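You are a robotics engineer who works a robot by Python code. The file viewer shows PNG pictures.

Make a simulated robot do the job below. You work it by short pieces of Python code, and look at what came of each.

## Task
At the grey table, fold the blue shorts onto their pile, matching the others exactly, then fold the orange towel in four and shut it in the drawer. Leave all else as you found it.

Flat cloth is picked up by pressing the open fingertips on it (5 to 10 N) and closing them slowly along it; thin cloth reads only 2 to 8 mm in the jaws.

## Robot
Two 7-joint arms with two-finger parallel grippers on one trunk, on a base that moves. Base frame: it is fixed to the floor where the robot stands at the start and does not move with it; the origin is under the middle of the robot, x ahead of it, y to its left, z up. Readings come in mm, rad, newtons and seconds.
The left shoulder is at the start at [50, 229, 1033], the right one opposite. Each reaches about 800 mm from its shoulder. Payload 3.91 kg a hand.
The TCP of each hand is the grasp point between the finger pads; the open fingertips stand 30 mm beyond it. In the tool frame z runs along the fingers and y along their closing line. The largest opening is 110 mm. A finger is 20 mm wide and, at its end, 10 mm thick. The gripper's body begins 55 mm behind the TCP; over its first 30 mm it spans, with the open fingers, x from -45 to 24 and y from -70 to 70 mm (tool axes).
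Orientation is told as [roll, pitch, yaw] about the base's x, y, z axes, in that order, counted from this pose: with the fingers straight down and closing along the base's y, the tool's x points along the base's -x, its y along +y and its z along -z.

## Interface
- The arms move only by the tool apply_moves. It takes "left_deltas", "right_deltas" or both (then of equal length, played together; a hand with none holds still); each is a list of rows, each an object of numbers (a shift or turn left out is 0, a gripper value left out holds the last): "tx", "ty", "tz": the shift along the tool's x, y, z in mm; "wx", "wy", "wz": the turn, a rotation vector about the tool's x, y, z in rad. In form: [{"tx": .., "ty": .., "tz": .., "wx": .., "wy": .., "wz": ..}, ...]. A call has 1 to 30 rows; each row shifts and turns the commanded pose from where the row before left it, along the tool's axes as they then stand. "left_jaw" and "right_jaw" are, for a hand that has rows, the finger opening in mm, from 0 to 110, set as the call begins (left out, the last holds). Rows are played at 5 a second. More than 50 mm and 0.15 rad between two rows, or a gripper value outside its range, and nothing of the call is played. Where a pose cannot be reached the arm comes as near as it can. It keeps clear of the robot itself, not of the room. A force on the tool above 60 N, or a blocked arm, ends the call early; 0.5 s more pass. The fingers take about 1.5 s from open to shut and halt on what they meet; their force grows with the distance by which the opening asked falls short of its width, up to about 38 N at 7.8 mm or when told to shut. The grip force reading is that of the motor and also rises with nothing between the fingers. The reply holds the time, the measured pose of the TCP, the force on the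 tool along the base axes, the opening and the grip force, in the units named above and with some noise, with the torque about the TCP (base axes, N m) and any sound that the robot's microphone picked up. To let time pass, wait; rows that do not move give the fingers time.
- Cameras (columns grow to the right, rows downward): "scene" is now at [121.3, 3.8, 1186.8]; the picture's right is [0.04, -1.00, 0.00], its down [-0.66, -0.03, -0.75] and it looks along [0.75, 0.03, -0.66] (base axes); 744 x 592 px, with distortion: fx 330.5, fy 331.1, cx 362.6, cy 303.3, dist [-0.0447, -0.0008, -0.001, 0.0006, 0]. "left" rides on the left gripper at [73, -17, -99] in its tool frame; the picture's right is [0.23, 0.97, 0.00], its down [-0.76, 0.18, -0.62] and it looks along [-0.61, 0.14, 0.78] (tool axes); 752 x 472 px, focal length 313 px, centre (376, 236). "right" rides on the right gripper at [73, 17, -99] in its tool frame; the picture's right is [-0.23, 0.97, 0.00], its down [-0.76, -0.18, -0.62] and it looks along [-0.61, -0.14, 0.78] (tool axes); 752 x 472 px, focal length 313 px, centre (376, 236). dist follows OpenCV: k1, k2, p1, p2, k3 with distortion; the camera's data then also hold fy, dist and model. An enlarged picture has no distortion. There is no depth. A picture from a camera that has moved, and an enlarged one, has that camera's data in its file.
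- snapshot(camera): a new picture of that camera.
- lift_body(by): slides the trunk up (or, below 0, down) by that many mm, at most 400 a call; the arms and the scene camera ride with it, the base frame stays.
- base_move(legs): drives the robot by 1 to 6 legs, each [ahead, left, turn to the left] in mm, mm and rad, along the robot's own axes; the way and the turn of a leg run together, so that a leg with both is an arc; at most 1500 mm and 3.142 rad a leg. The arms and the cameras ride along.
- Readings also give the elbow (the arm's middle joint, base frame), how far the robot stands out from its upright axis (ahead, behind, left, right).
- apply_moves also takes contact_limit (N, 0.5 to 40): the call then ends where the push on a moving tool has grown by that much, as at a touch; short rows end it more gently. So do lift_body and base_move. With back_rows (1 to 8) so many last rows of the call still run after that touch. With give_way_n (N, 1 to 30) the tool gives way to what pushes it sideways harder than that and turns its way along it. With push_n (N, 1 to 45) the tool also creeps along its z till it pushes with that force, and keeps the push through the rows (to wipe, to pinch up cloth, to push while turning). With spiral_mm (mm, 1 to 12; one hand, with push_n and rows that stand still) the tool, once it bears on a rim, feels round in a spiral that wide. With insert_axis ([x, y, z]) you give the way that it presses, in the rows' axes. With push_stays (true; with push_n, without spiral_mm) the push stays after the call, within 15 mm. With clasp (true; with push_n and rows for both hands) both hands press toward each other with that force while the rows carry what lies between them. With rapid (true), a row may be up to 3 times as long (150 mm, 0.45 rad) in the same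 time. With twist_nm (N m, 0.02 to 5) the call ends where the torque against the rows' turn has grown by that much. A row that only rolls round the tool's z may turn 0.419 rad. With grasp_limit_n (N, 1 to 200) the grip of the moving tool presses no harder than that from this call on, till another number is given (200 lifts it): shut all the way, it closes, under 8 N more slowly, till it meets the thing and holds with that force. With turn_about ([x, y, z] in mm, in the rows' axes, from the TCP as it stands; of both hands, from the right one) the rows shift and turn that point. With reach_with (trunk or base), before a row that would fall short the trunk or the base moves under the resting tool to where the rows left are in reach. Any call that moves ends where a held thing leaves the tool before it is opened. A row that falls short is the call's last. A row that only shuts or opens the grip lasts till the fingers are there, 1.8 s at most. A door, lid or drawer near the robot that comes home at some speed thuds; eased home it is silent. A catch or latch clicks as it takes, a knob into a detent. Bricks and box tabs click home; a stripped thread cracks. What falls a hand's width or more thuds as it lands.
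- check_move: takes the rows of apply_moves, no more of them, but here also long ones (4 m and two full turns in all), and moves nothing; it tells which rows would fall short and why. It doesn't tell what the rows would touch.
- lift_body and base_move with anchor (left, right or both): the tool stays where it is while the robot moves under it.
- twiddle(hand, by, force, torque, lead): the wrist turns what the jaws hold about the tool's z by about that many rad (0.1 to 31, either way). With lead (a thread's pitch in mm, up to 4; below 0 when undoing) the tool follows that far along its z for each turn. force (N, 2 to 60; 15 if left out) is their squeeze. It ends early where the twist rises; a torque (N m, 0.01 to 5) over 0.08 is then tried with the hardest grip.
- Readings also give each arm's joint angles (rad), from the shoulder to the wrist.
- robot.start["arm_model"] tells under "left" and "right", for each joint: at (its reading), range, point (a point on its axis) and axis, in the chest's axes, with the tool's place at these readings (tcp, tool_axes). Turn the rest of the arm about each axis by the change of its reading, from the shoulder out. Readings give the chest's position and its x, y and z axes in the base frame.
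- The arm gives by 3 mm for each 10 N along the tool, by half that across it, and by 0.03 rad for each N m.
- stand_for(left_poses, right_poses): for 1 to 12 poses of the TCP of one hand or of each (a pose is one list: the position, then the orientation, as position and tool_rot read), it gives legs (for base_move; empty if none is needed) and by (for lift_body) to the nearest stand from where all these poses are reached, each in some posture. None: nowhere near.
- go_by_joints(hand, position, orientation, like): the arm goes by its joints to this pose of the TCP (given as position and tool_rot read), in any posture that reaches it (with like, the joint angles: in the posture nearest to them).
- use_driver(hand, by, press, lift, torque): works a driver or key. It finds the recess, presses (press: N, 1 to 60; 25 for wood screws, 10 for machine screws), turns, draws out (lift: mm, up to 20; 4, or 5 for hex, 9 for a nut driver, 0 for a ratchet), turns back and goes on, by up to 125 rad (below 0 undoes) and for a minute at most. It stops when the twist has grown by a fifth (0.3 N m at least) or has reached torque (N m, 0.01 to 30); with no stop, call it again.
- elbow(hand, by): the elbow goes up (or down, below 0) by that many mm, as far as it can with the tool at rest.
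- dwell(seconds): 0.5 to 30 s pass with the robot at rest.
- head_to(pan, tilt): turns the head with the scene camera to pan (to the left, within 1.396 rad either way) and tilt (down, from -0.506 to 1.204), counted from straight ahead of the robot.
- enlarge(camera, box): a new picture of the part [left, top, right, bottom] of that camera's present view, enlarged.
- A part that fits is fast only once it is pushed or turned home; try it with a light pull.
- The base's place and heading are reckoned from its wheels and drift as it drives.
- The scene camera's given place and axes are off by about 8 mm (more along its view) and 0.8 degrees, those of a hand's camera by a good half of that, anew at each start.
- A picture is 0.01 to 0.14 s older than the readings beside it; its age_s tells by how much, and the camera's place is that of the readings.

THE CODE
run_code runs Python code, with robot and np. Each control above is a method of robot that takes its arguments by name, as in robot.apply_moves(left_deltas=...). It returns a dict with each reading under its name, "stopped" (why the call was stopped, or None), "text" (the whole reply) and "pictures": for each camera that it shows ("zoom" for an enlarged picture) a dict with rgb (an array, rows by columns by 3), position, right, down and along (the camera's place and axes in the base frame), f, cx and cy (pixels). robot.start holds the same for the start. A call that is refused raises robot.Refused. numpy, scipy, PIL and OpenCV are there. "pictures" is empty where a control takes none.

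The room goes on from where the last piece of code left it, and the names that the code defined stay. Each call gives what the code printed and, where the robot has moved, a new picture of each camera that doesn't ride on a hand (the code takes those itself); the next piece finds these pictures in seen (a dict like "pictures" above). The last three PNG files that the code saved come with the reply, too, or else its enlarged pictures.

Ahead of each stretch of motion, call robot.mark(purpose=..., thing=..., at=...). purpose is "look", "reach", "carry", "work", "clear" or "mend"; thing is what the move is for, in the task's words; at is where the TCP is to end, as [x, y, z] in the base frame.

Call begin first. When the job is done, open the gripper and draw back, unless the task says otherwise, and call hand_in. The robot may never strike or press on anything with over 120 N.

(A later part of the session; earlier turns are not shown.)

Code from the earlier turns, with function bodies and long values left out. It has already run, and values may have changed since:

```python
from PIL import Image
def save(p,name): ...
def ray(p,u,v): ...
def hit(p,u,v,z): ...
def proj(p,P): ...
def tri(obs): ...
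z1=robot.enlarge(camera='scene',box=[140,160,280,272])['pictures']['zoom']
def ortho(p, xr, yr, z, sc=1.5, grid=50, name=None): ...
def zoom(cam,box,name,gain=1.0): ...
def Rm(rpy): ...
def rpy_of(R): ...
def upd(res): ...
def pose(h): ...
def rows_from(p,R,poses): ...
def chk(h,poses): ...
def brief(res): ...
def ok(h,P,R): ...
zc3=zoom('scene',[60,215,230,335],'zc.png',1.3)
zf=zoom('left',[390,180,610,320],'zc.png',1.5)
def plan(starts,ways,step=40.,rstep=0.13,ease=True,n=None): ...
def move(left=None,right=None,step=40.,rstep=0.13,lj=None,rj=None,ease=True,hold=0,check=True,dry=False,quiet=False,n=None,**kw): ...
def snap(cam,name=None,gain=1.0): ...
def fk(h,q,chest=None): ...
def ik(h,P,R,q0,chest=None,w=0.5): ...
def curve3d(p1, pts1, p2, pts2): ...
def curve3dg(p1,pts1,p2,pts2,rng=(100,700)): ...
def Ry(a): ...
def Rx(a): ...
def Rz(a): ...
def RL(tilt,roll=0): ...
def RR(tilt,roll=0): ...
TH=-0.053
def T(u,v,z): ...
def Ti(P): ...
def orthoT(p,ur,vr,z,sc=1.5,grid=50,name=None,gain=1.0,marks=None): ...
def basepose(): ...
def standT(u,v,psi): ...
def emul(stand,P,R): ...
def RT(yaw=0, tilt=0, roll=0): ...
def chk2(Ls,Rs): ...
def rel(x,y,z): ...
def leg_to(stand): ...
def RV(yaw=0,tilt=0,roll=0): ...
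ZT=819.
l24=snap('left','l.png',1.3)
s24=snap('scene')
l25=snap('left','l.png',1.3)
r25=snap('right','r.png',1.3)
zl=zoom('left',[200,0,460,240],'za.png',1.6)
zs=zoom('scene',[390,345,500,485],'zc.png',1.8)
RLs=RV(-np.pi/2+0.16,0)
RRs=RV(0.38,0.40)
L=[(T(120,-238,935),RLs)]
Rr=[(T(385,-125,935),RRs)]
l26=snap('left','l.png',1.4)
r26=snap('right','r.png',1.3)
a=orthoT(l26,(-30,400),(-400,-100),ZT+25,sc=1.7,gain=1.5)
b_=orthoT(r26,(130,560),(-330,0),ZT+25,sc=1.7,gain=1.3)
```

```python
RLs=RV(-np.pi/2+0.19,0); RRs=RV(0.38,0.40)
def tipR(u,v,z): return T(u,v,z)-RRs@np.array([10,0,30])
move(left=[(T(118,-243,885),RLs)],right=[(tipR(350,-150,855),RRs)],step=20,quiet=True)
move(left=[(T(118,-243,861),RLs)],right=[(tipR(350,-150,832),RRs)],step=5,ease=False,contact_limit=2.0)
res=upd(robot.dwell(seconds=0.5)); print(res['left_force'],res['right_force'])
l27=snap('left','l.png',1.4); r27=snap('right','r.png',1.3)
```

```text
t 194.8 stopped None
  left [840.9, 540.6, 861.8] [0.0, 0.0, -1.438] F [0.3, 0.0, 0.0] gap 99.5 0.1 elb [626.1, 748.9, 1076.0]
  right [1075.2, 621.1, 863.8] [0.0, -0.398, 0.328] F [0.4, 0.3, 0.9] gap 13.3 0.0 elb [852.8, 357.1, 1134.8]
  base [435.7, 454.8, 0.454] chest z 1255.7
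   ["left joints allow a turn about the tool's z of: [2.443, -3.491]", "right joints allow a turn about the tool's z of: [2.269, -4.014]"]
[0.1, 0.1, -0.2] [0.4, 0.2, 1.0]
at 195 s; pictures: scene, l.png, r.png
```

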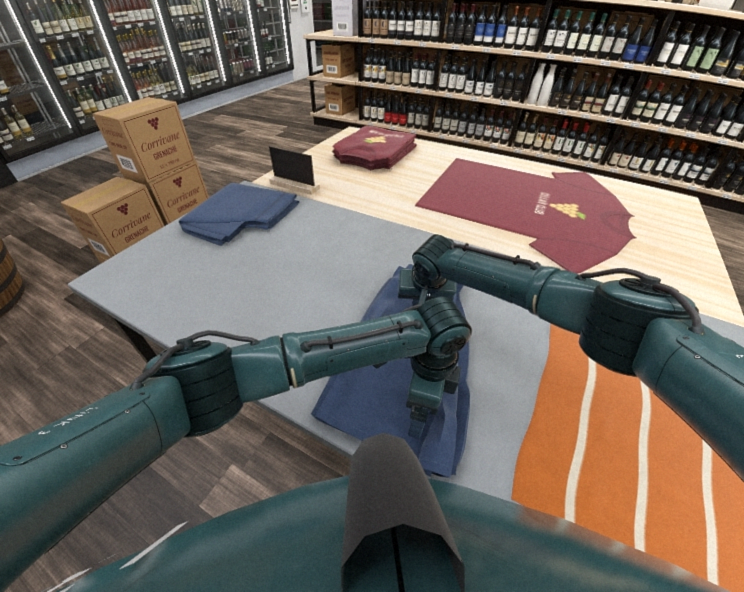

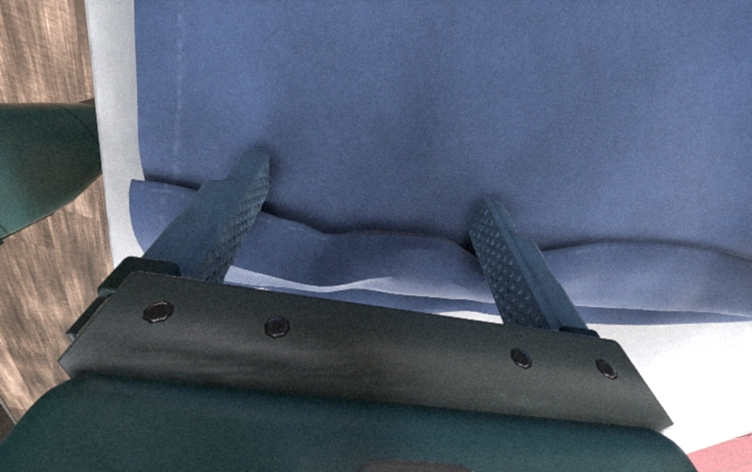

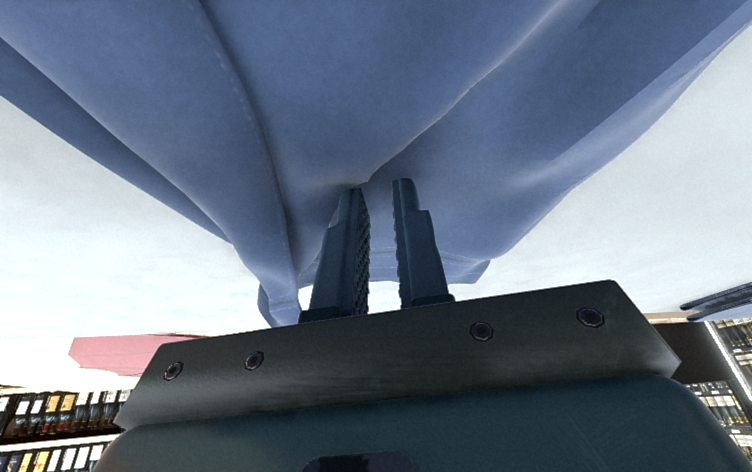

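```python
move(left=[(T(120,-263,860),RLs),(T(127,-362,860),RLs)],right=[(tipR(357,-170,833),RRs),(tipR(395,-283,832),RRs)],step=12,hold=1)
l28=snap('left','l.png',1.4); r28=snap('right','r.png',1.3)
```

```text
NOT MOVED left hand would fall short: row 11, 12, 13, 14 (row 11: the arm would meet the robot's body; short by 9.0 mm and 0.0 rad; no clear posture reaches the last pose from here; it does with the base -71.0 mm ahead and -71.0 to the left; it does with the tool turned by [0.035, -0.262, 0.0] rad about the base axes; with reach_with the robot looks for a place from which the rows are in reach)
Traceback (most recent call last):
  File "code67", line 2, in <module>
    move(left=[(T(120,-263,860),RLs),(T(127,-362,860),RLs)],right=[(tipR(357,-170,833),RRs),(tipR(395,-283,832),RRs)],step=12,hold=1)
    ~~~~^^^^^^^^^^^^^^^^^^^^^^^^^^^^^^^^^^^^^^^^^^^^^^^^^^^^^^^^^^^^^^^^^^^^^^^^^^^^^^^^^^^^^^^^^^^^^^^^^^^^^^^^^^^^^^^^^^^^^^^^^^^^^
  File "code14", line 44, in move
    print('NOT MOVED',c['text']); raise RuntimeError('reach')
                                  ^^^^^^^^^^^^^^^^^^^^^^^^^^^
RuntimeError: reach
at 195 s; pictures: scene
```

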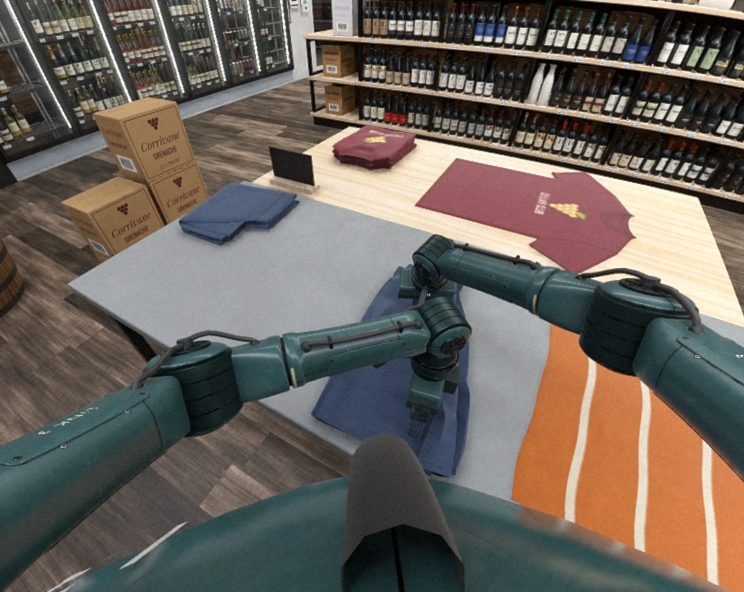

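```python
def tipL(u,v,z,t):
    R=RV(-np.pi/2+0.19,t); return (T(u,v,z)-R@np.array([10,0,30]),R)
move(left=[tipL(118,-255,830,0.08),tipL(126,-358,830,0.42)],right=[(tipR(357,-170,833),RRs),(tipR(395,-283,832),RRs)],step=12,hold=1)
l28=snap('left','l.png',1.4); r28=snap('right','r.png',1.3)
```

```text
t 198.7 stopped None
  left [842.8, 428.8, 861.1] [0.007, -0.415, -1.433] F [-0.3, 0.4, 0.5] gap 99.5 0.2 elb [611.1, 709.0, 1047.9]
  right [1112.5, 486.0, 862.9] [0.0, -0.407, 0.328] F [0.1, 0.0, 0.5] gap 13.3 0.1 elb [867.0, 239.9, 1140.9]
  base [435.7, 454.8, 0.454] chest z 1255.4
   ["left joints allow a turn about the tool's z of: [2.443, -2.443]", "right joints allow a turn about the tool's z of: [2.967, -3.84]"]
at 199 s; pictures: scene, l.png, r.png
```

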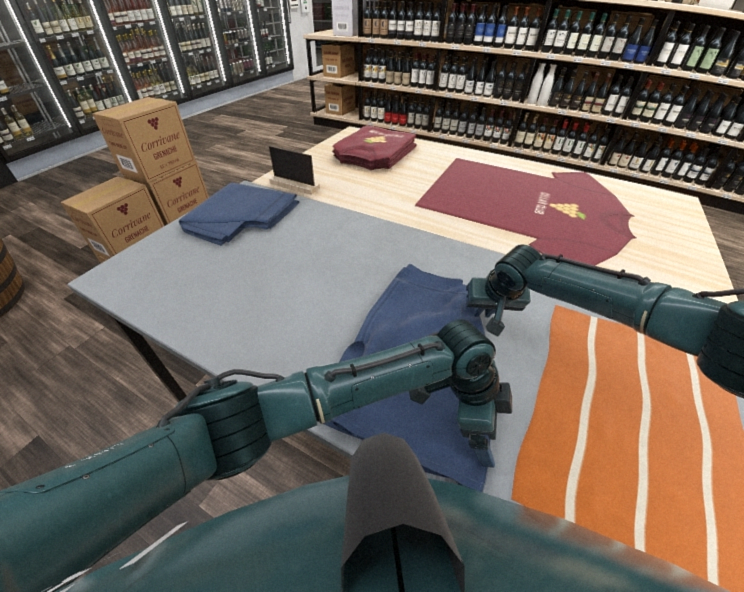

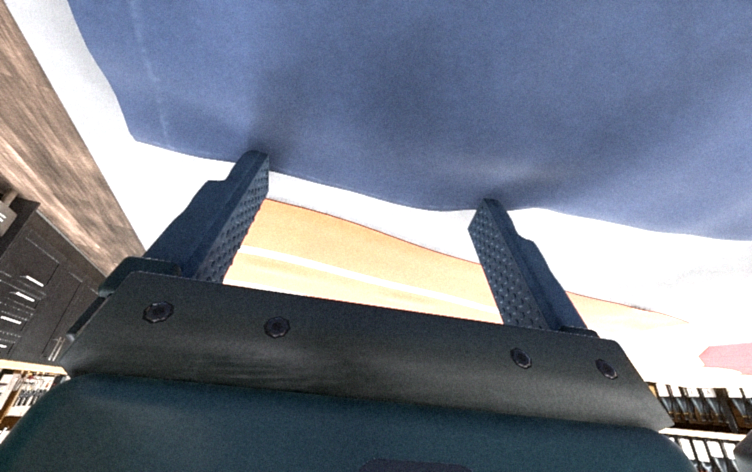

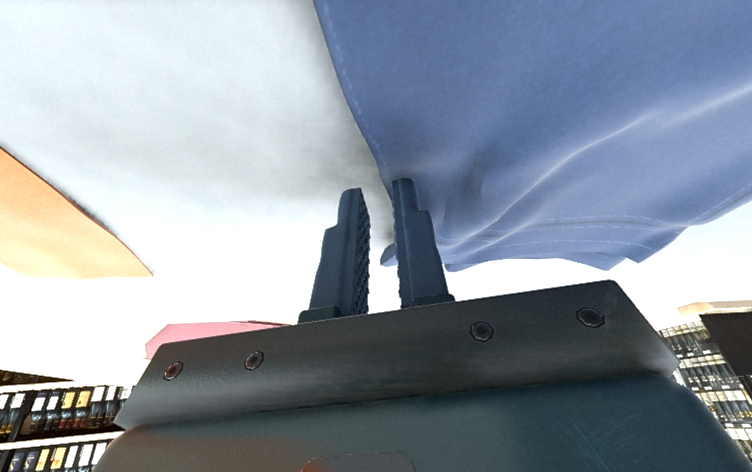

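```python
robot.mark(purpose='reach',thing='blue shorts, at the cross fold',at=[float(x) for x in T(215,-70,990)])
S2=standT(-315,-190,0.05)
pl,Rl=pose('left'); pr,Rr_=pose('right')
L=[(pl+[0,0,70],Rl),emul(S2,T(200,30,1000),RV(-np.pi/2+0.05,0))]
Rr=[(pr+[0,0,70],Rr_),emul(S2,T(220,-400,1000),RV(np.pi/2+0.05,0))]
move(left=L,right=Rr,step=35,lj=70,rj=70)
res=upd(robot.base_move(legs=[leg_to(S2)])); brief(res)
s29=snap('scene'); l29=snap('left','l.png',1.3); r29=snap('right','r.png',1.3)
orthoT(s29,(-50,580),(-480,100),ZT+15,sc=1.5,gain=1.4,name='o0.png');
```

```text
t 202.9 stopped None
  left [823.3, 859.8, 998.7] [-0.005, -0.005, -1.115] F [0.0, -0.3, 0.0] gap 69.9 0.2 elb [534.9, 929.1, 1138.9]
  right [1010.2, 472.6, 1000.6] [-0.002, 0.0, 2.016] F [0.7, 0.3, 0.0] gap 69.9 0.1 elb [879.9, 203.0, 1221.1]
  base [435.7, 454.8, 0.454] chest z 1254.7
   ["left joints allow a turn about the tool's z of: [2.269, -4.014]", "right joints allow a turn about the tool's z of: [3.84, -2.094]"]
t 205.1 stopped None
  left [934.7, 816.2, 998.9] [-0.003, -0.004, -1.565] F [-0.1, -0.1, 0.1] gap 69.9 0.1 elb [706.0, 1005.0, 1138.9]
  right [934.7, 386.4, 1000.8] [-0.002, -0.001, 1.564] F [0.0, -0.2, 0.1] gap 69.9 0.0 elb [700.0, 200.0, 1221.0]
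  base [410.8, 625.9, -0.004] chest z 1254.7
at 205 s; pictures: scene, l.png, r.png, o0.png
```

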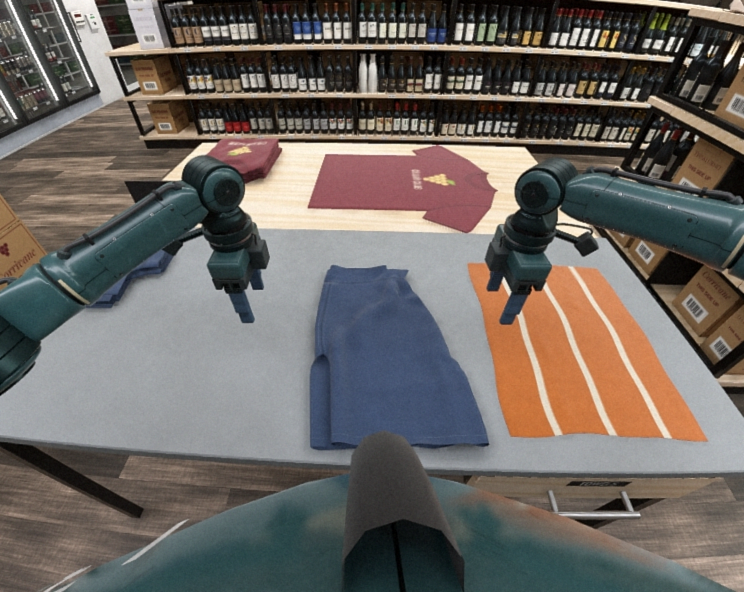

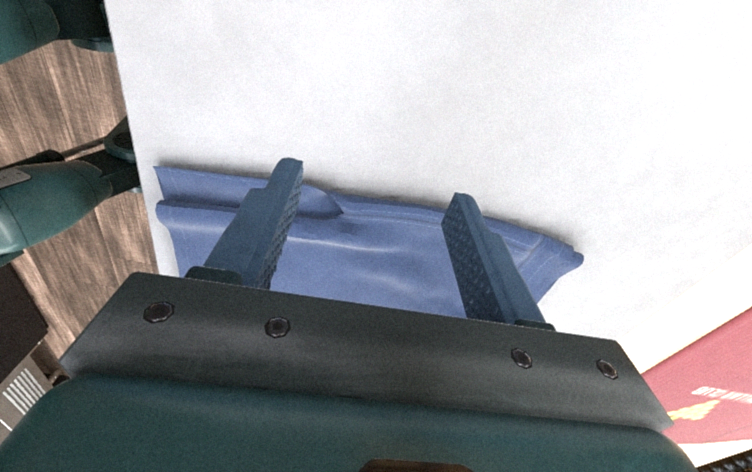

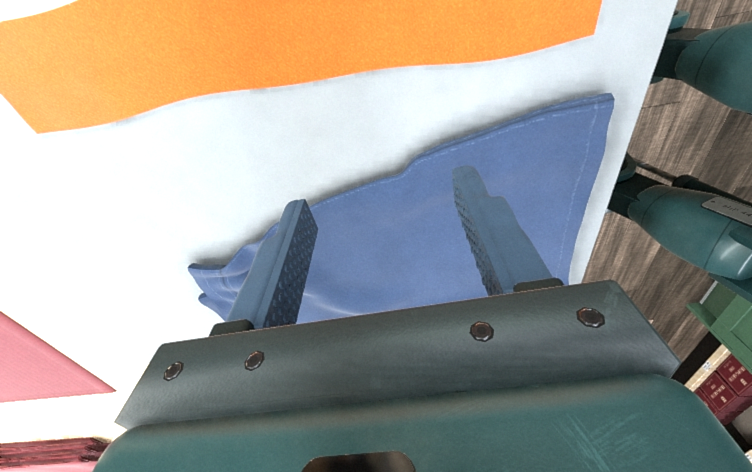

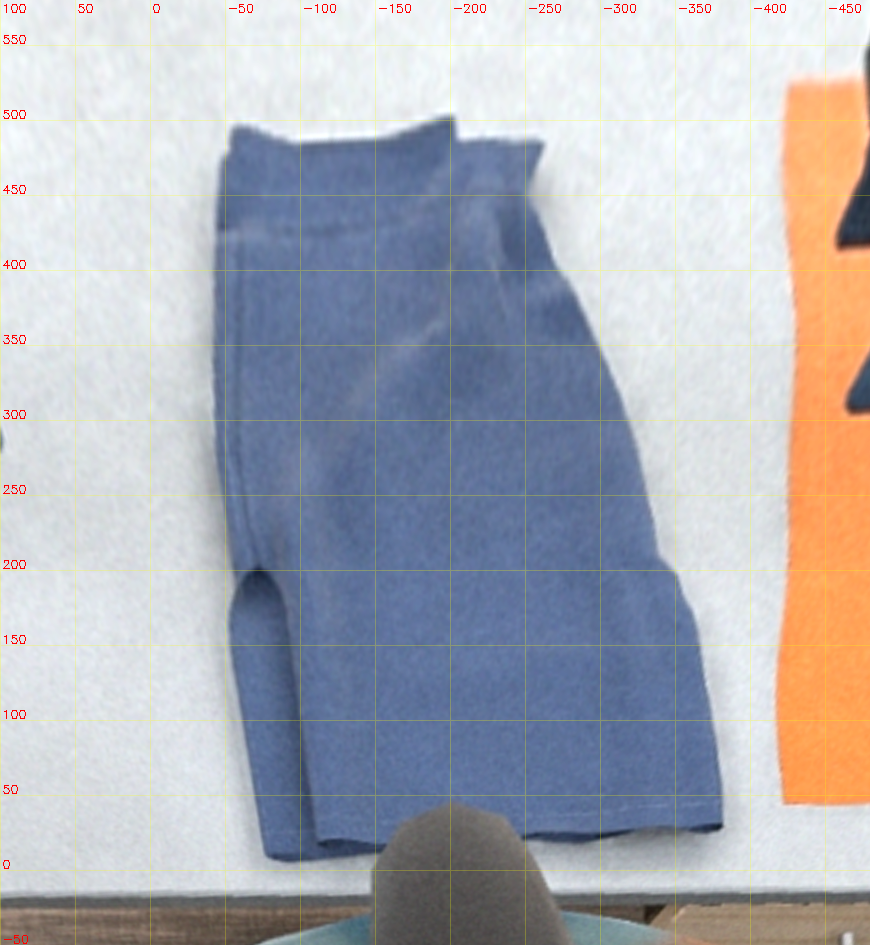

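```python
za=zoom('scene',[305,250,435,340],'za.png',1.8)
zb=zoom('right',[170,200,350,330],'zb.png',1.4)
zc=zoom('left',[140,130,600,330],'zc.png',1.4)
```

```text
at 205 s; pictures: za.png, zb.png, zc.png
```

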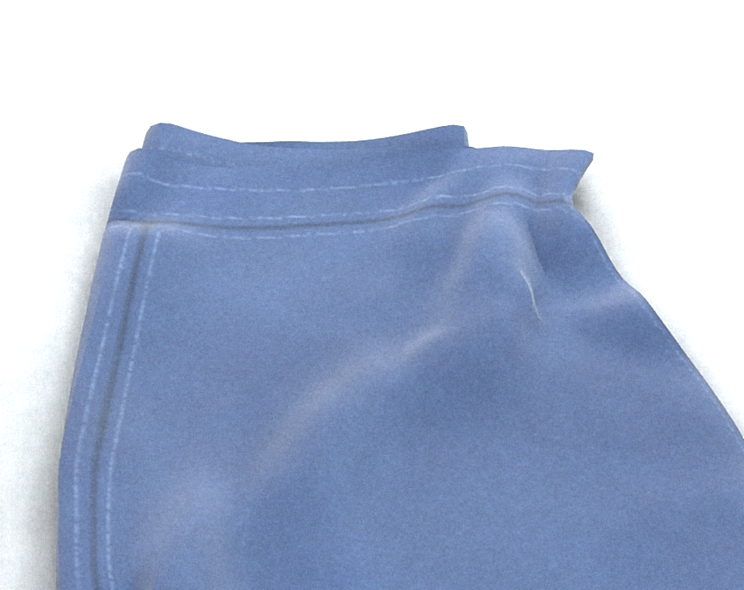

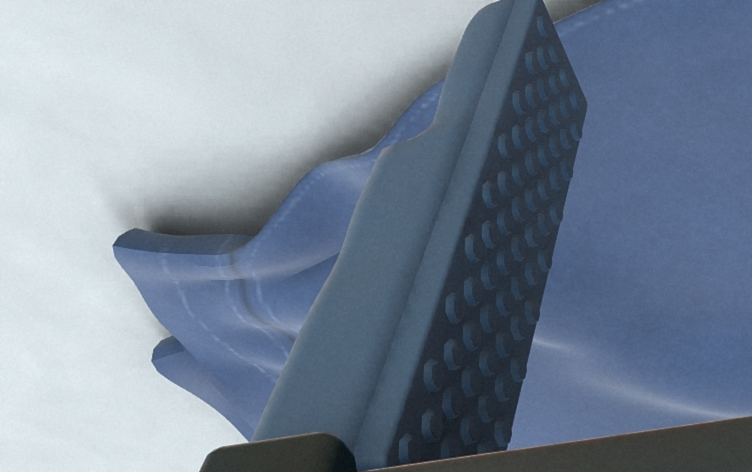

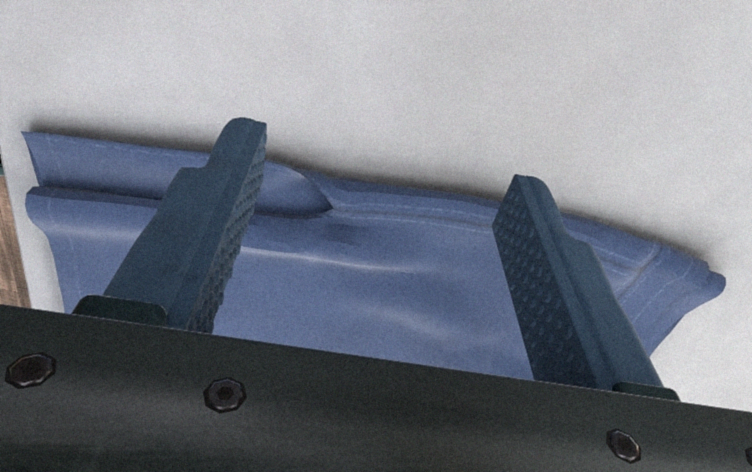

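```python
pts={
'waist near top':[(z1,590,333),(zc3,604,302),(zf,97,268)],
'waist far top':[(z1,632,181),(zc3,657,128)],
'fold near':[(z1,78,431),(zc3,66,443),(zf,703,167)],
'hem inner-layer corner':[(z1,442,434),(zc3,443,430),(zf,283,113)],
'hem outer-layer corner':[(z1,412,461),(zc3,413,458),(zf,320,76)],
'low waist near':[(z1,603,365),(zc3,617,333),(zf,92,229)],
'low waist far':[(z1,655,210),(zc3,682,155)],
'low hem corner a':[(z1,446,468),(zc3,457,460),(zf,280,77)],
'low hem corner b':[(z1,416,492),(zc3,418,489),(zf,320,42)],
'table far left':[(z1,265,180),(zc3,308,130)],
'sign base':[(z1,668,177),(zc3,706,112)],
}
PP={}
for k,o_ in pts.items():
    P,e=tri(o_); PP[k]=P; print(k,Ti(P),e)
```

```text
waist near top [438.58 396.47 860.33] [[0.1, -2.6], [0.1, 5.4], [-0.4, 3.5]]
waist far top [643.39 433.31 850.94] [[-2.3, -1.9], [2.5, 1.8]]
fold near [324.94 648.95 856.67] [[5.8, 1.1], [11.6, 4.2], [20.2, 6.5]]
hem inner-layer corner [337.88 449.97 855.95] [[1.5, -2.0], [4.3, 1.9], [6.9, -0.0]]
hem outer-layer corner [320.93 461.66 849.92] [[3.1, -2.7], [4.7, 3.5], [9.2, 1.1]]
low waist near [429.9  391.64 843.37] [[-2.4, -1.7], [0.0, 4.6], [-3.4, 3.4]]
low waist far [634.27 418.08 834.4 ] [[-1.8, -1.3], [1.9, 1.3]]
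low hem corner a [333.12 451.07 835.72] [[3.6, -1.2], [0.7, 2.4], [5.1, 1.3]]
low hem corner b [312.96 462.24 834.23] [[1.8, -2.1], [5.2, 1.9], [8.2, -0.1]]
table far left [675.52 714.81 827.02] [[-2.2, -2.0], [2.5, 2.0]]
sign base [735.49 441.49 805.72] [[-0.4, -0.1], [0.4, 0.3]]
at 205 s; pictures: none, as the robot has not moved
```

```python
robot.mark(purpose='mend',thing='upper half of the blue shorts',at=[float(x) for x in T(218,-80,858)])
RLs=RV(-np.pi/2+0.08,0)
move(left=[(T(218,-110,930),RLs),(T(220,-124,872),RLs)],step=25,lj=104,quiet=True)
f0=np.array(upd(robot.dwell(seconds=0.5))['left_force'])
res=move(left=[(T(220,-124,855),RLs)],step=3,ease=False,contact_limit=1.5)
print(f0)
l30=snap('left','l.png',1.4)
```

```text
t 209.9 stopped None
  left [949.0, 654.8, 855.6] [0.0, 0.0, -1.541] F [-0.2, -0.2, 0.0] gap 104.0 0.0 elb [725.9, 851.0, 1092.1]
  right [934.8, 387.1, 1000.8] [-0.002, 0.0, 1.564] F [0.2, -0.1, 0.0] gap 69.9 0.1 elb [699.9, 201.0, 1221.1]
  base [410.8, 626.2, -0.004] chest z 1254.7
   ["left joints allow a turn about the tool's z of: [2.269, -4.189]"]
[-0.1  0.  -0.1]
at 210 s; pictures: scene, l.png
```

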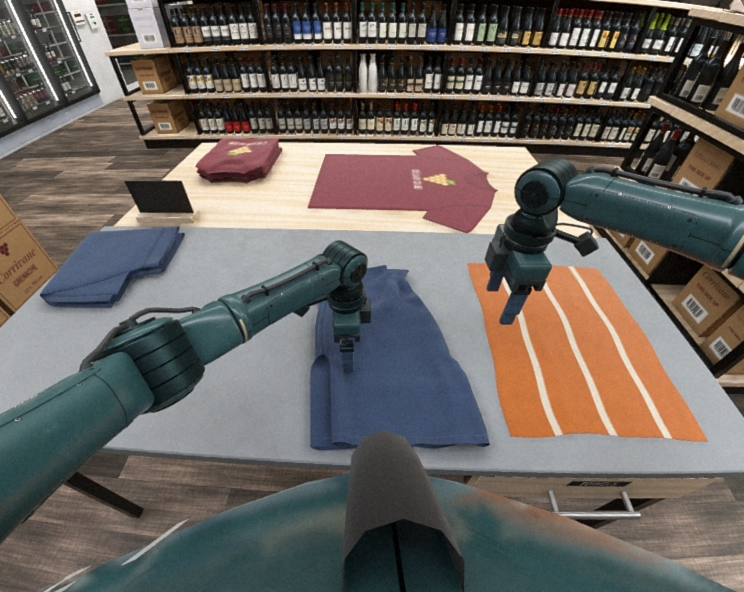

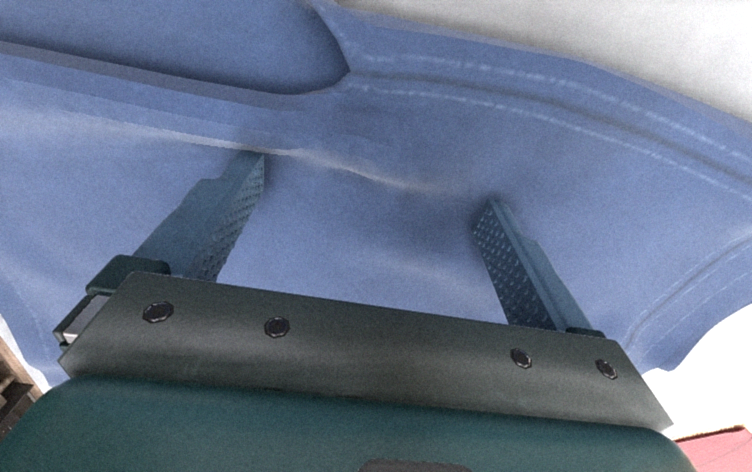

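```python
res=upd(robot.apply_moves(left_deltas=[dict(tx=0.)]*6,push_n=2)); brief(res)
p,R=pose('left')
dv=Rz(TH+0.08)@np.array([0,1,0.])
move(left=[(p+dv*22,R)],step=6,ease=False,hold=1)
l31=snap('left','l.png',1.4); s31=snap('scene')
a=orthoT(s29,(-20,540),(-420,-10),ZT+15,sc=1.4,gain=1.4); b_=orthoT(s31,(-20,540),(-420,-10),ZT+15,sc=1.4,gain=1.4)
Image.fromarray(np.hstack([a,b_])).save('o0.png')
```

```text
t 211.4 stopped None
  left [949.1, 654.9, 852.2] [0.0, 0.0, -1.541] F [0.1, 0.2, 1.8] gap 104.0 0.0 elb [724.9, 849.0, 1091.9]
  right [934.7, 387.1, 1000.8] [-0.002, 0.0, 1.564] F [0.3, 0.1, 0.0] gap 69.9 0.0 elb [699.9, 201.0, 1221.1]
  base [410.8, 626.2, -0.004] chest z 1254.7
   ["left joints allow a turn about the tool's z of: [2.269, -4.189]"]
t 212.5 stopped None
  left [948.8, 676.1, 851.8] [0.0, -0.004, -1.539] F [0.0, -1.9, 2.2] gap 104.0 0.0 elb [723.1, 869.1, 1087.9]
  right [934.6, 387.1, 1000.8] [-0.002, 0.0, 1.564] F [0.0, -0.1, -0.1] gap 69.9 0.0 elb [699.9, 201.0, 1221.1]
  base [410.8, 626.2, -0.004] chest z 1254.7
   ["left joints allow a turn about the tool's z of: [2.269, -4.189]"]
at 213 s; pictures: scene, l.png, o0.png
```

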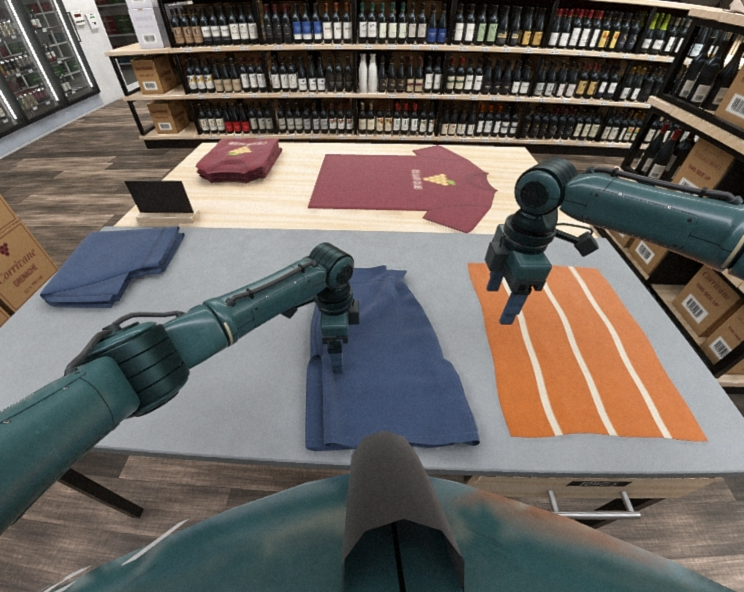

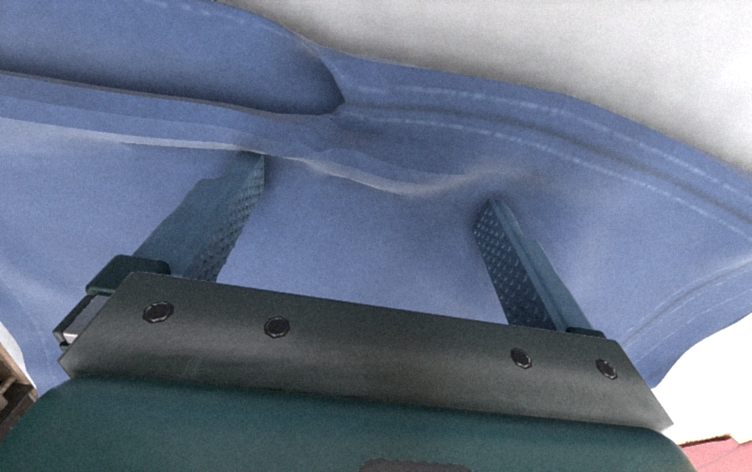

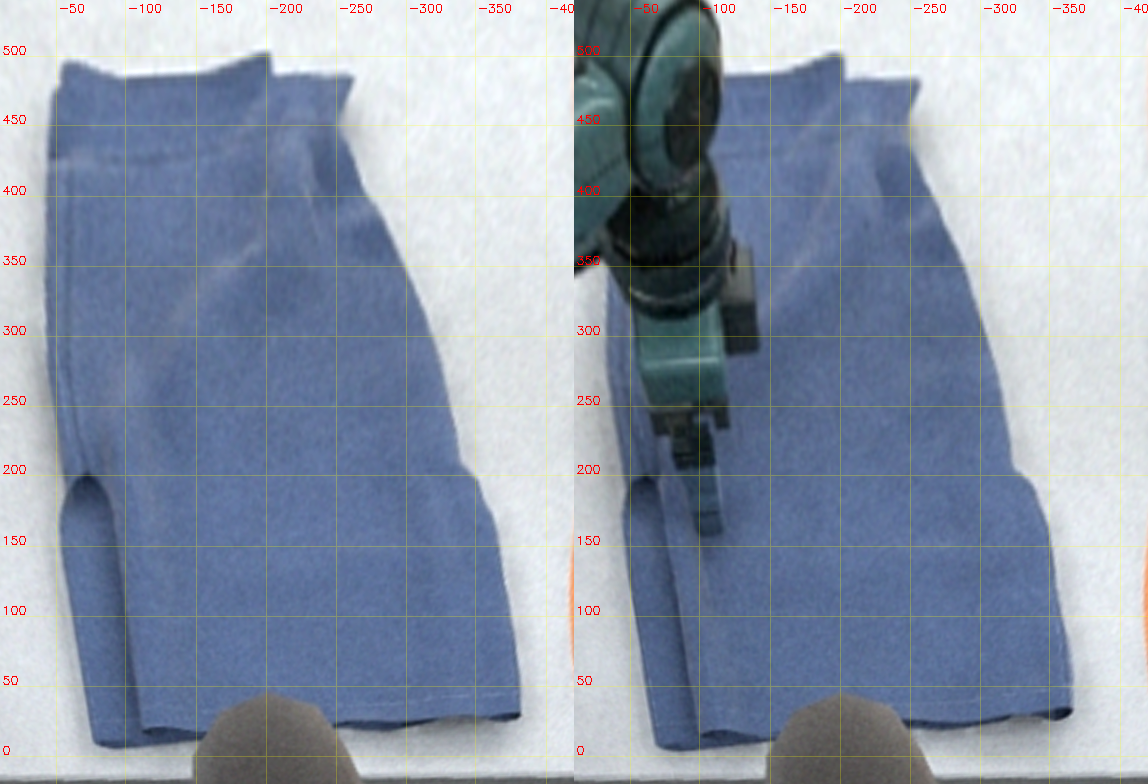

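```python
robot.mark(purpose='reach',thing='centre fold of the blue shorts',at=[float(x) for x in T(222,-55,856)])
p,R=pose('left')
RLc=RV(0.07,0)
move(left=[(p+[0,0,45],R),(T(215,-55,925),RLc)],step=25,lj=48)
l32=snap('left','l.png',1.4); s32=snap('scene')
a=orthoT(l32,(120,420),(-200,50),ZT+18,sc=2.4,gain=1.5); b_=orthoT(l31,(120,420),(-200,50),ZT+18,sc=2.4,gain=1.5)
Image.fromarray(np.hstack([a,b_])).save('o0.png')
```

```text
t 216.3 stopped None
  left [947.4, 723.4, 925.0] [0.0, 0.0, 0.014] F [-0.1, -0.1, -0.1] gap 48.5 0.0 elb [711.0, 904.9, 1078.0]
  right [934.8, 387.1, 1000.7] [-0.002, 0.0, 1.564] F [0.0, 0.1, 0.1] gap 69.9 0.0 elb [699.9, 201.0, 1221.1]
  base [410.8, 626.2, -0.004] chest z 1254.4
   ["left joints allow a turn about the tool's z of: [3.84, -2.793]"]
at 216 s; pictures: scene, l.png, o0.png
```

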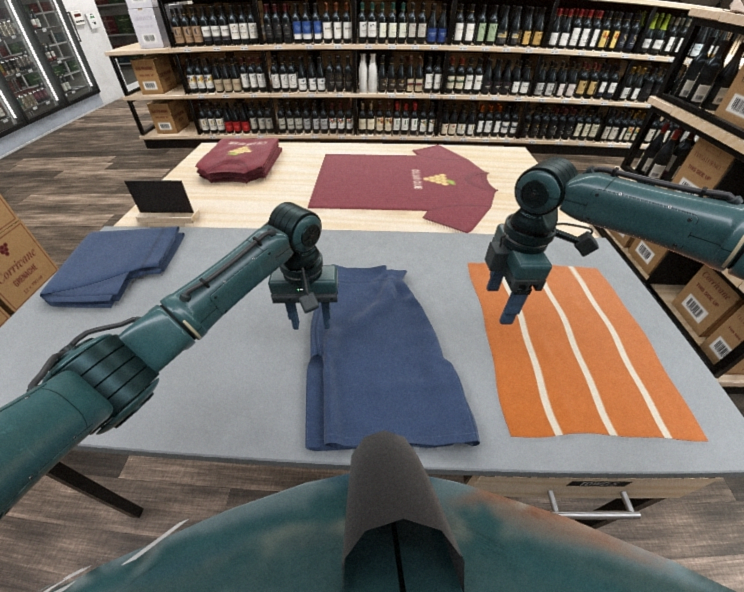

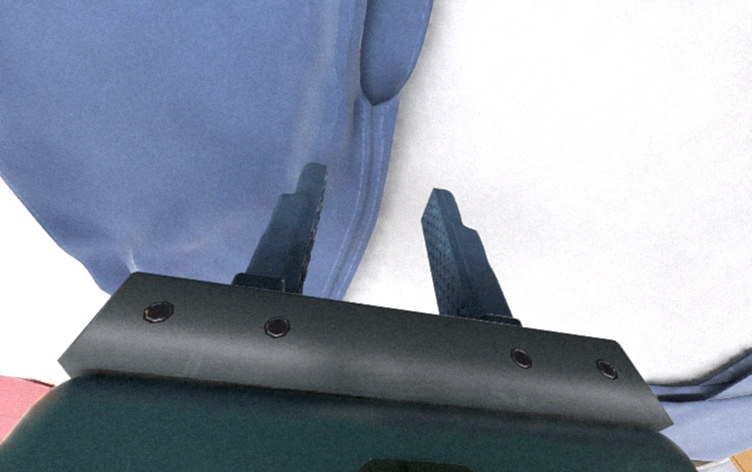

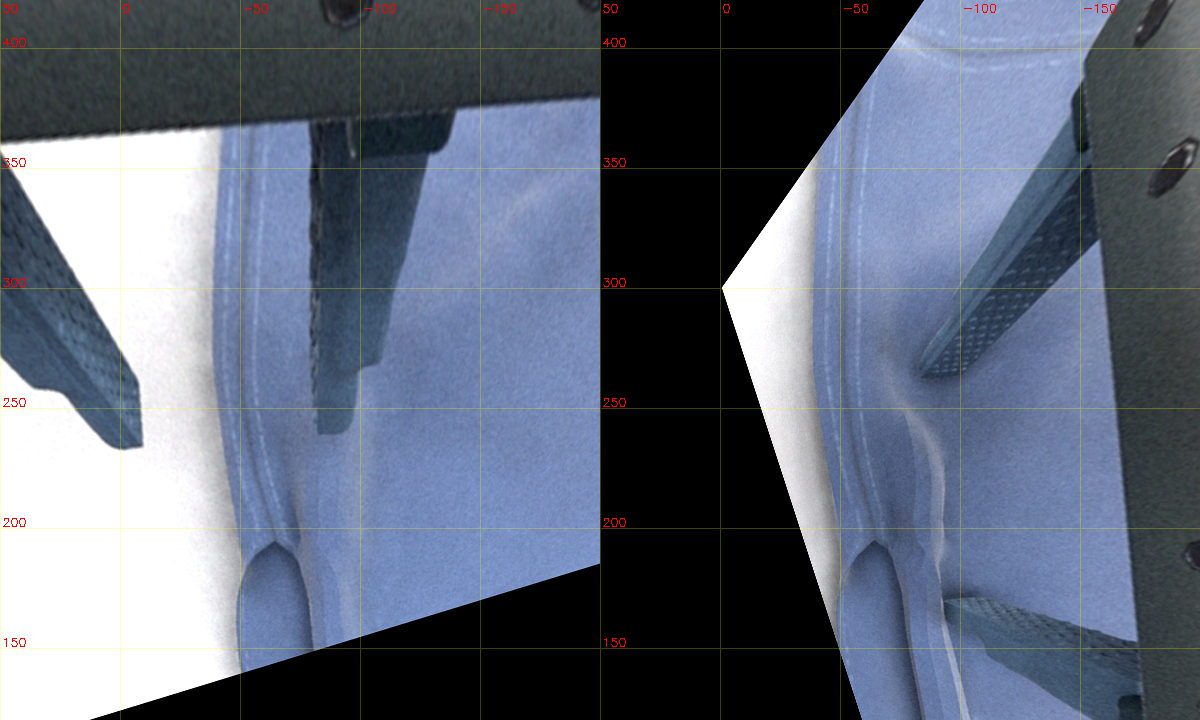

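```python
RLc=RV(0.12,0)
move(left=[(T(211,-62,854.5),RLc)],step=14,lj=42,hold=1)
res=upd(robot.apply_moves(left_deltas=[dict(tx=0.)]*6,left_jaw=0,grasp_limit_n=40)); brief(res)
l33=snap('left','l.png',1.4)
```

```text
t 218.1 stopped None
  left [943.7, 717.4, 854.2] [0.0, -0.002, 0.066] F [0.0, 0.0, 0.5] gap 42.5 0.1 elb [697.1, 889.9, 1056.9]
  right [934.8, 387.1, 1000.7] [-0.002, 0.0, 1.564] F [0.3, 0.1, 0.0] gap 69.9 0.1 elb [699.9, 201.0, 1221.1]
  base [410.8, 626.2, -0.004] chest z 1254.4
   ["left joints allow a turn about the tool's z of: [3.84, -2.793]"]
t 220.2 stopped None
  left [943.7, 717.3, 854.1] [0.0, 0.004, 0.068] F [0.2, -0.6, 0.5] gap 4.1 38.1 elb [697.9, 889.0, 1057.0]
  right [934.8, 387.1, 1000.7] [-0.002, 0.0, 1.564] F [0.1, 0.1, 0.2] gap 69.9 0.1 elb [699.9, 201.0, 1221.1]
  base [410.8, 626.2, -0.004] chest z 1254.4
   ["left joints allow a turn about the tool's z of: [3.84, -2.793]"]
at 220 s; pictures: scene, l.png
```

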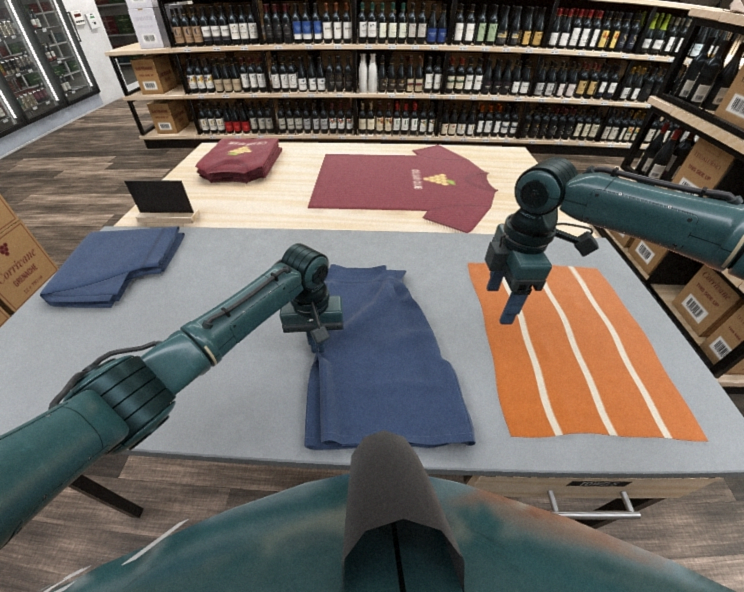

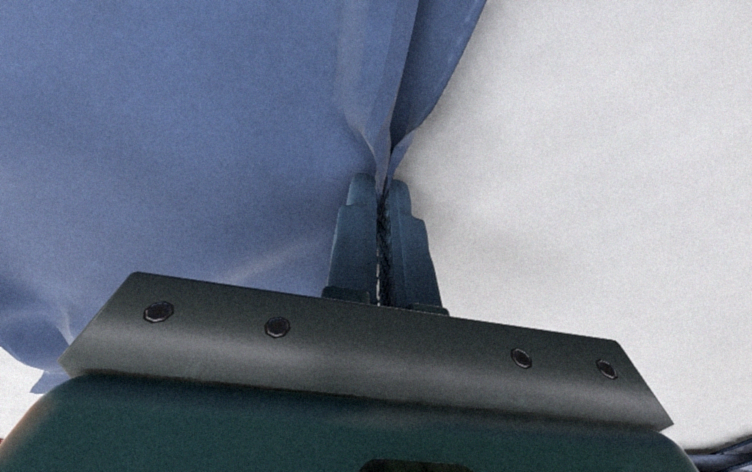

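```python
robot.mark(purpose='work',thing='blue shorts',at=[float(x) for x in T(208,-10,885)])
RRo=RV(np.pi/2+0.07,0)
move(left=[(T(210,-48,880),RV(0.09,0,-0.1)),(T(208,-10,885),RV(0.07,0,-0.3))],right=[(T(224,-360,975),RRo),(T(226,-310,945),RRo)],step=14,rj=60,hold=1)
s34=snap('scene'); r34=snap('right','r.png',1.3); l34=snap('left','l.png',1.3)
orthoT(s34,(-20,540),(-420,60),ZT+15,sc=1.5,gain=1.4,name='o0.png');
```

```text
t 222.5 stopped None
  left [943.1, 769.1, 885.0] [-0.295, -0.002, 0.019] F [0.0, -0.7, -0.4] gap 3.7 38.0 elb [670.9, 953.1, 1047.9]
  right [944.6, 468.1, 945.0] [0.002, -0.002, 1.585] F [-0.1, 0.0, 0.0] gap 59.9 0.0 elb [733.0, 261.8, 1189.1]
  base [410.8, 626.2, -0.004] chest z 1254.4
   ["left joints allow a turn about the tool's z of: [3.665, -3.142]", "right joints allow a turn about the tool's z of: [3.84, -2.269]"]
at 223 s; pictures: scene, r.png, l.png, o0.png
```

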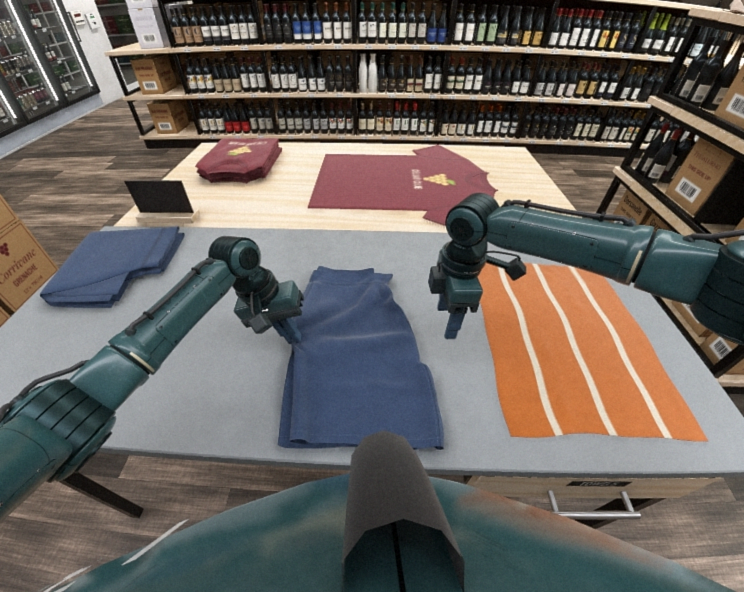

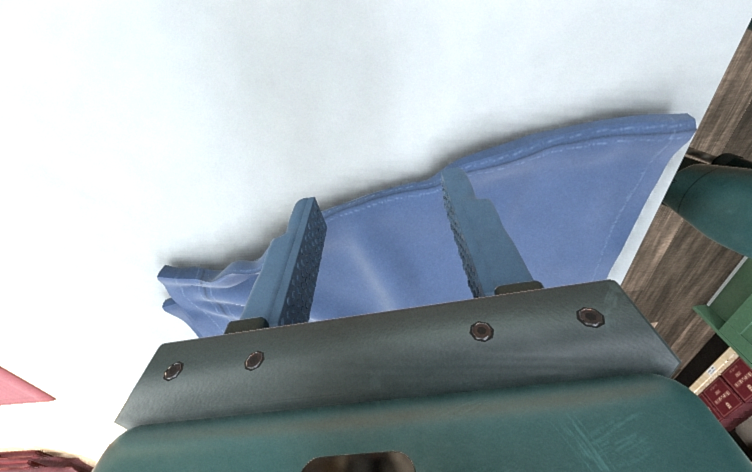

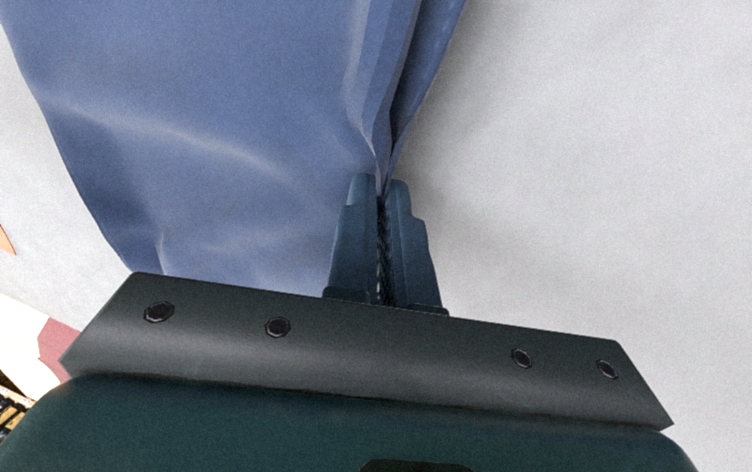

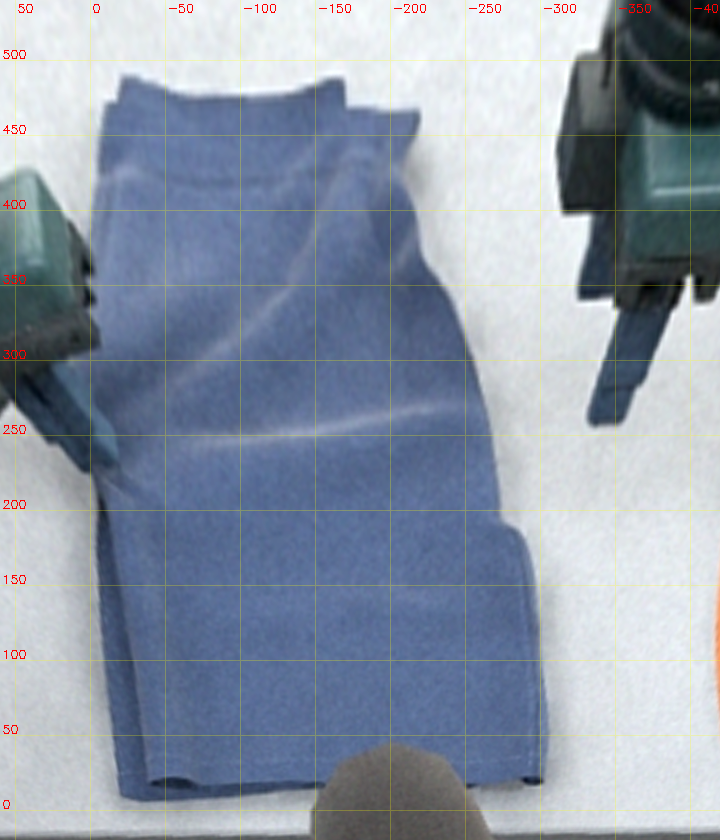

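```python
robot.mark(purpose='reach',thing='outer edge of the blue shorts',at=[float(x) for x in T(214,-234,853)])
RRo=RV(np.pi/2+0.03,0)
move(right=[(T(215,-238,895),RRo),(T(214,-235,860),RRo)],step=22,quiet=True)
res=upd(robot.apply_moves(right_deltas=[dict(tx=0.)]*7,push_n=9)); brief(res)
r35=snap('right','za.png',1.3)
res=upd(robot.apply_moves(right_deltas=[dict(tx=0.)]*9,right_jaw=0,push_n=9,grasp_limit_n=40)); brief(res)
r36=snap('right','r.png',1.3)
```

```text
t 226.8 stopped None
  left [942.6, 768.9, 885.3] [-0.295, -0.003, 0.019] F [0.1, -0.9, -0.3] gap 3.7 38.1 elb [671.1, 952.1, 1048.9]
  right [937.7, 543.7, 854.9] [-0.004, 0.002, 1.555] F [-0.8, -0.7, 8.9] gap 59.9 0.0 elb [742.9, 336.9, 1139.9]
  base [410.8, 626.2, -0.004] chest z 1255.4
   ["right joints allow a turn about the tool's z of: [4.363, -2.269]"]
t 233.7 stopped None
  left [942.7, 769.1, 885.5] [-0.295, -0.003, 0.019] F [0.0, -0.5, 0.0] gap 3.7 38.1 elb [671.0, 953.2, 1049.1]
  right [938.1, 544.2, 854.6] [-0.009, -0.005, 1.555] F [0.4, 1.2, 10.1] gap 5.9 11.1 elb [741.9, 335.0, 1138.9]
  base [410.8, 626.2, -0.004] chest z 1255.4
   ["right joints allow a turn about the tool's z of: [4.363, -2.269]"]
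at 234 s; pictures: scene, za.png, r.png
```

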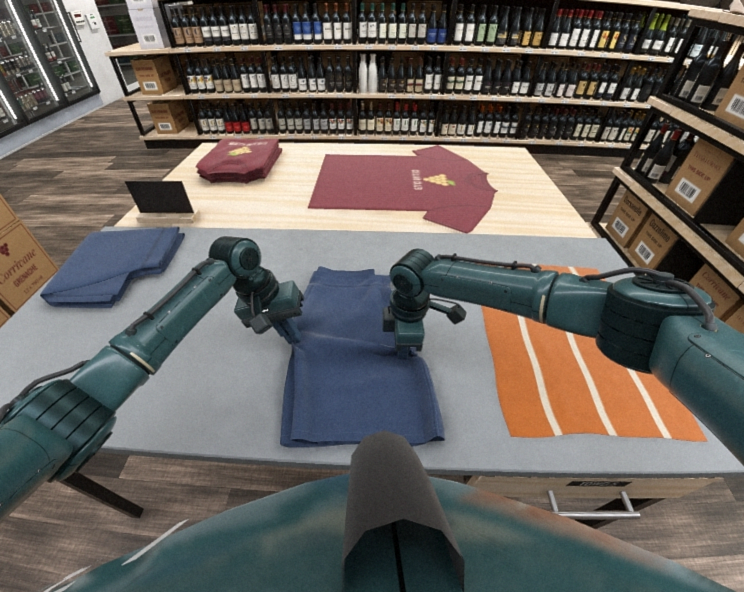

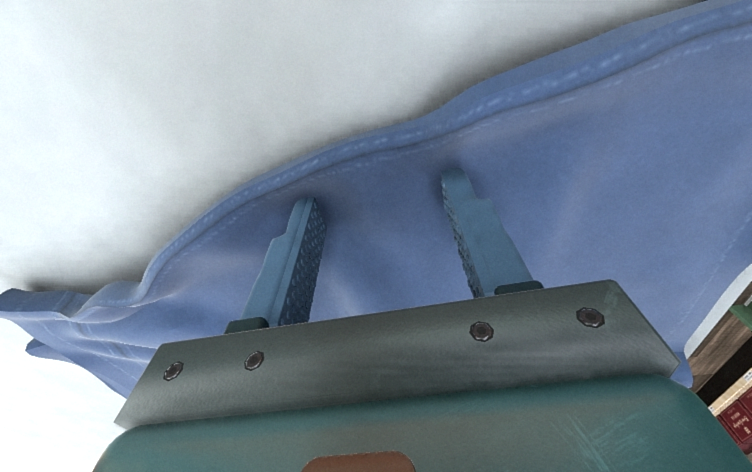

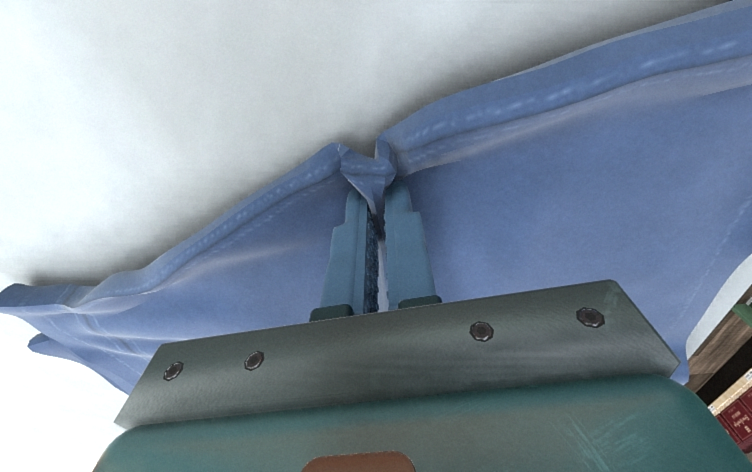

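```python
robot.mark(purpose='carry',thing='blue shorts',at=[float(x) for x in T(214,-232,915)])
move(left=[(T(208,-12,915),RV(0.05,0,-0.3))],right=[(T(214,-233,912),RRo)],step=14,hold=1)
r37=snap('right','r.png',1.3); l37=snap('left','l.png',1.3)
za=zoom('scene',[260,250,480,460],'za.png',1.6)
```

```text
t 235.3 stopped None
  left [943.4, 767.7, 914.4] [-0.301, -0.002, -0.007] F [-0.2, -0.1, -0.5] gap 3.7 38.6 elb [676.0, 956.1, 1057.2]
  right [937.4, 545.4, 907.3] [0.009, 0.005, 1.546] F [0.4, 0.5, -1.1] gap 4.8 37.9 elb [748.0, 324.0, 1162.0]
  base [410.8, 626.2, -0.004] chest z 1255.3
   ["left joints allow a turn about the tool's z of: [3.665, -3.142]", "right joints allow a turn about the tool's z of: [3.665, -2.269]"]
at 236 s; pictures: scene, r.png, l.png, za.png
```

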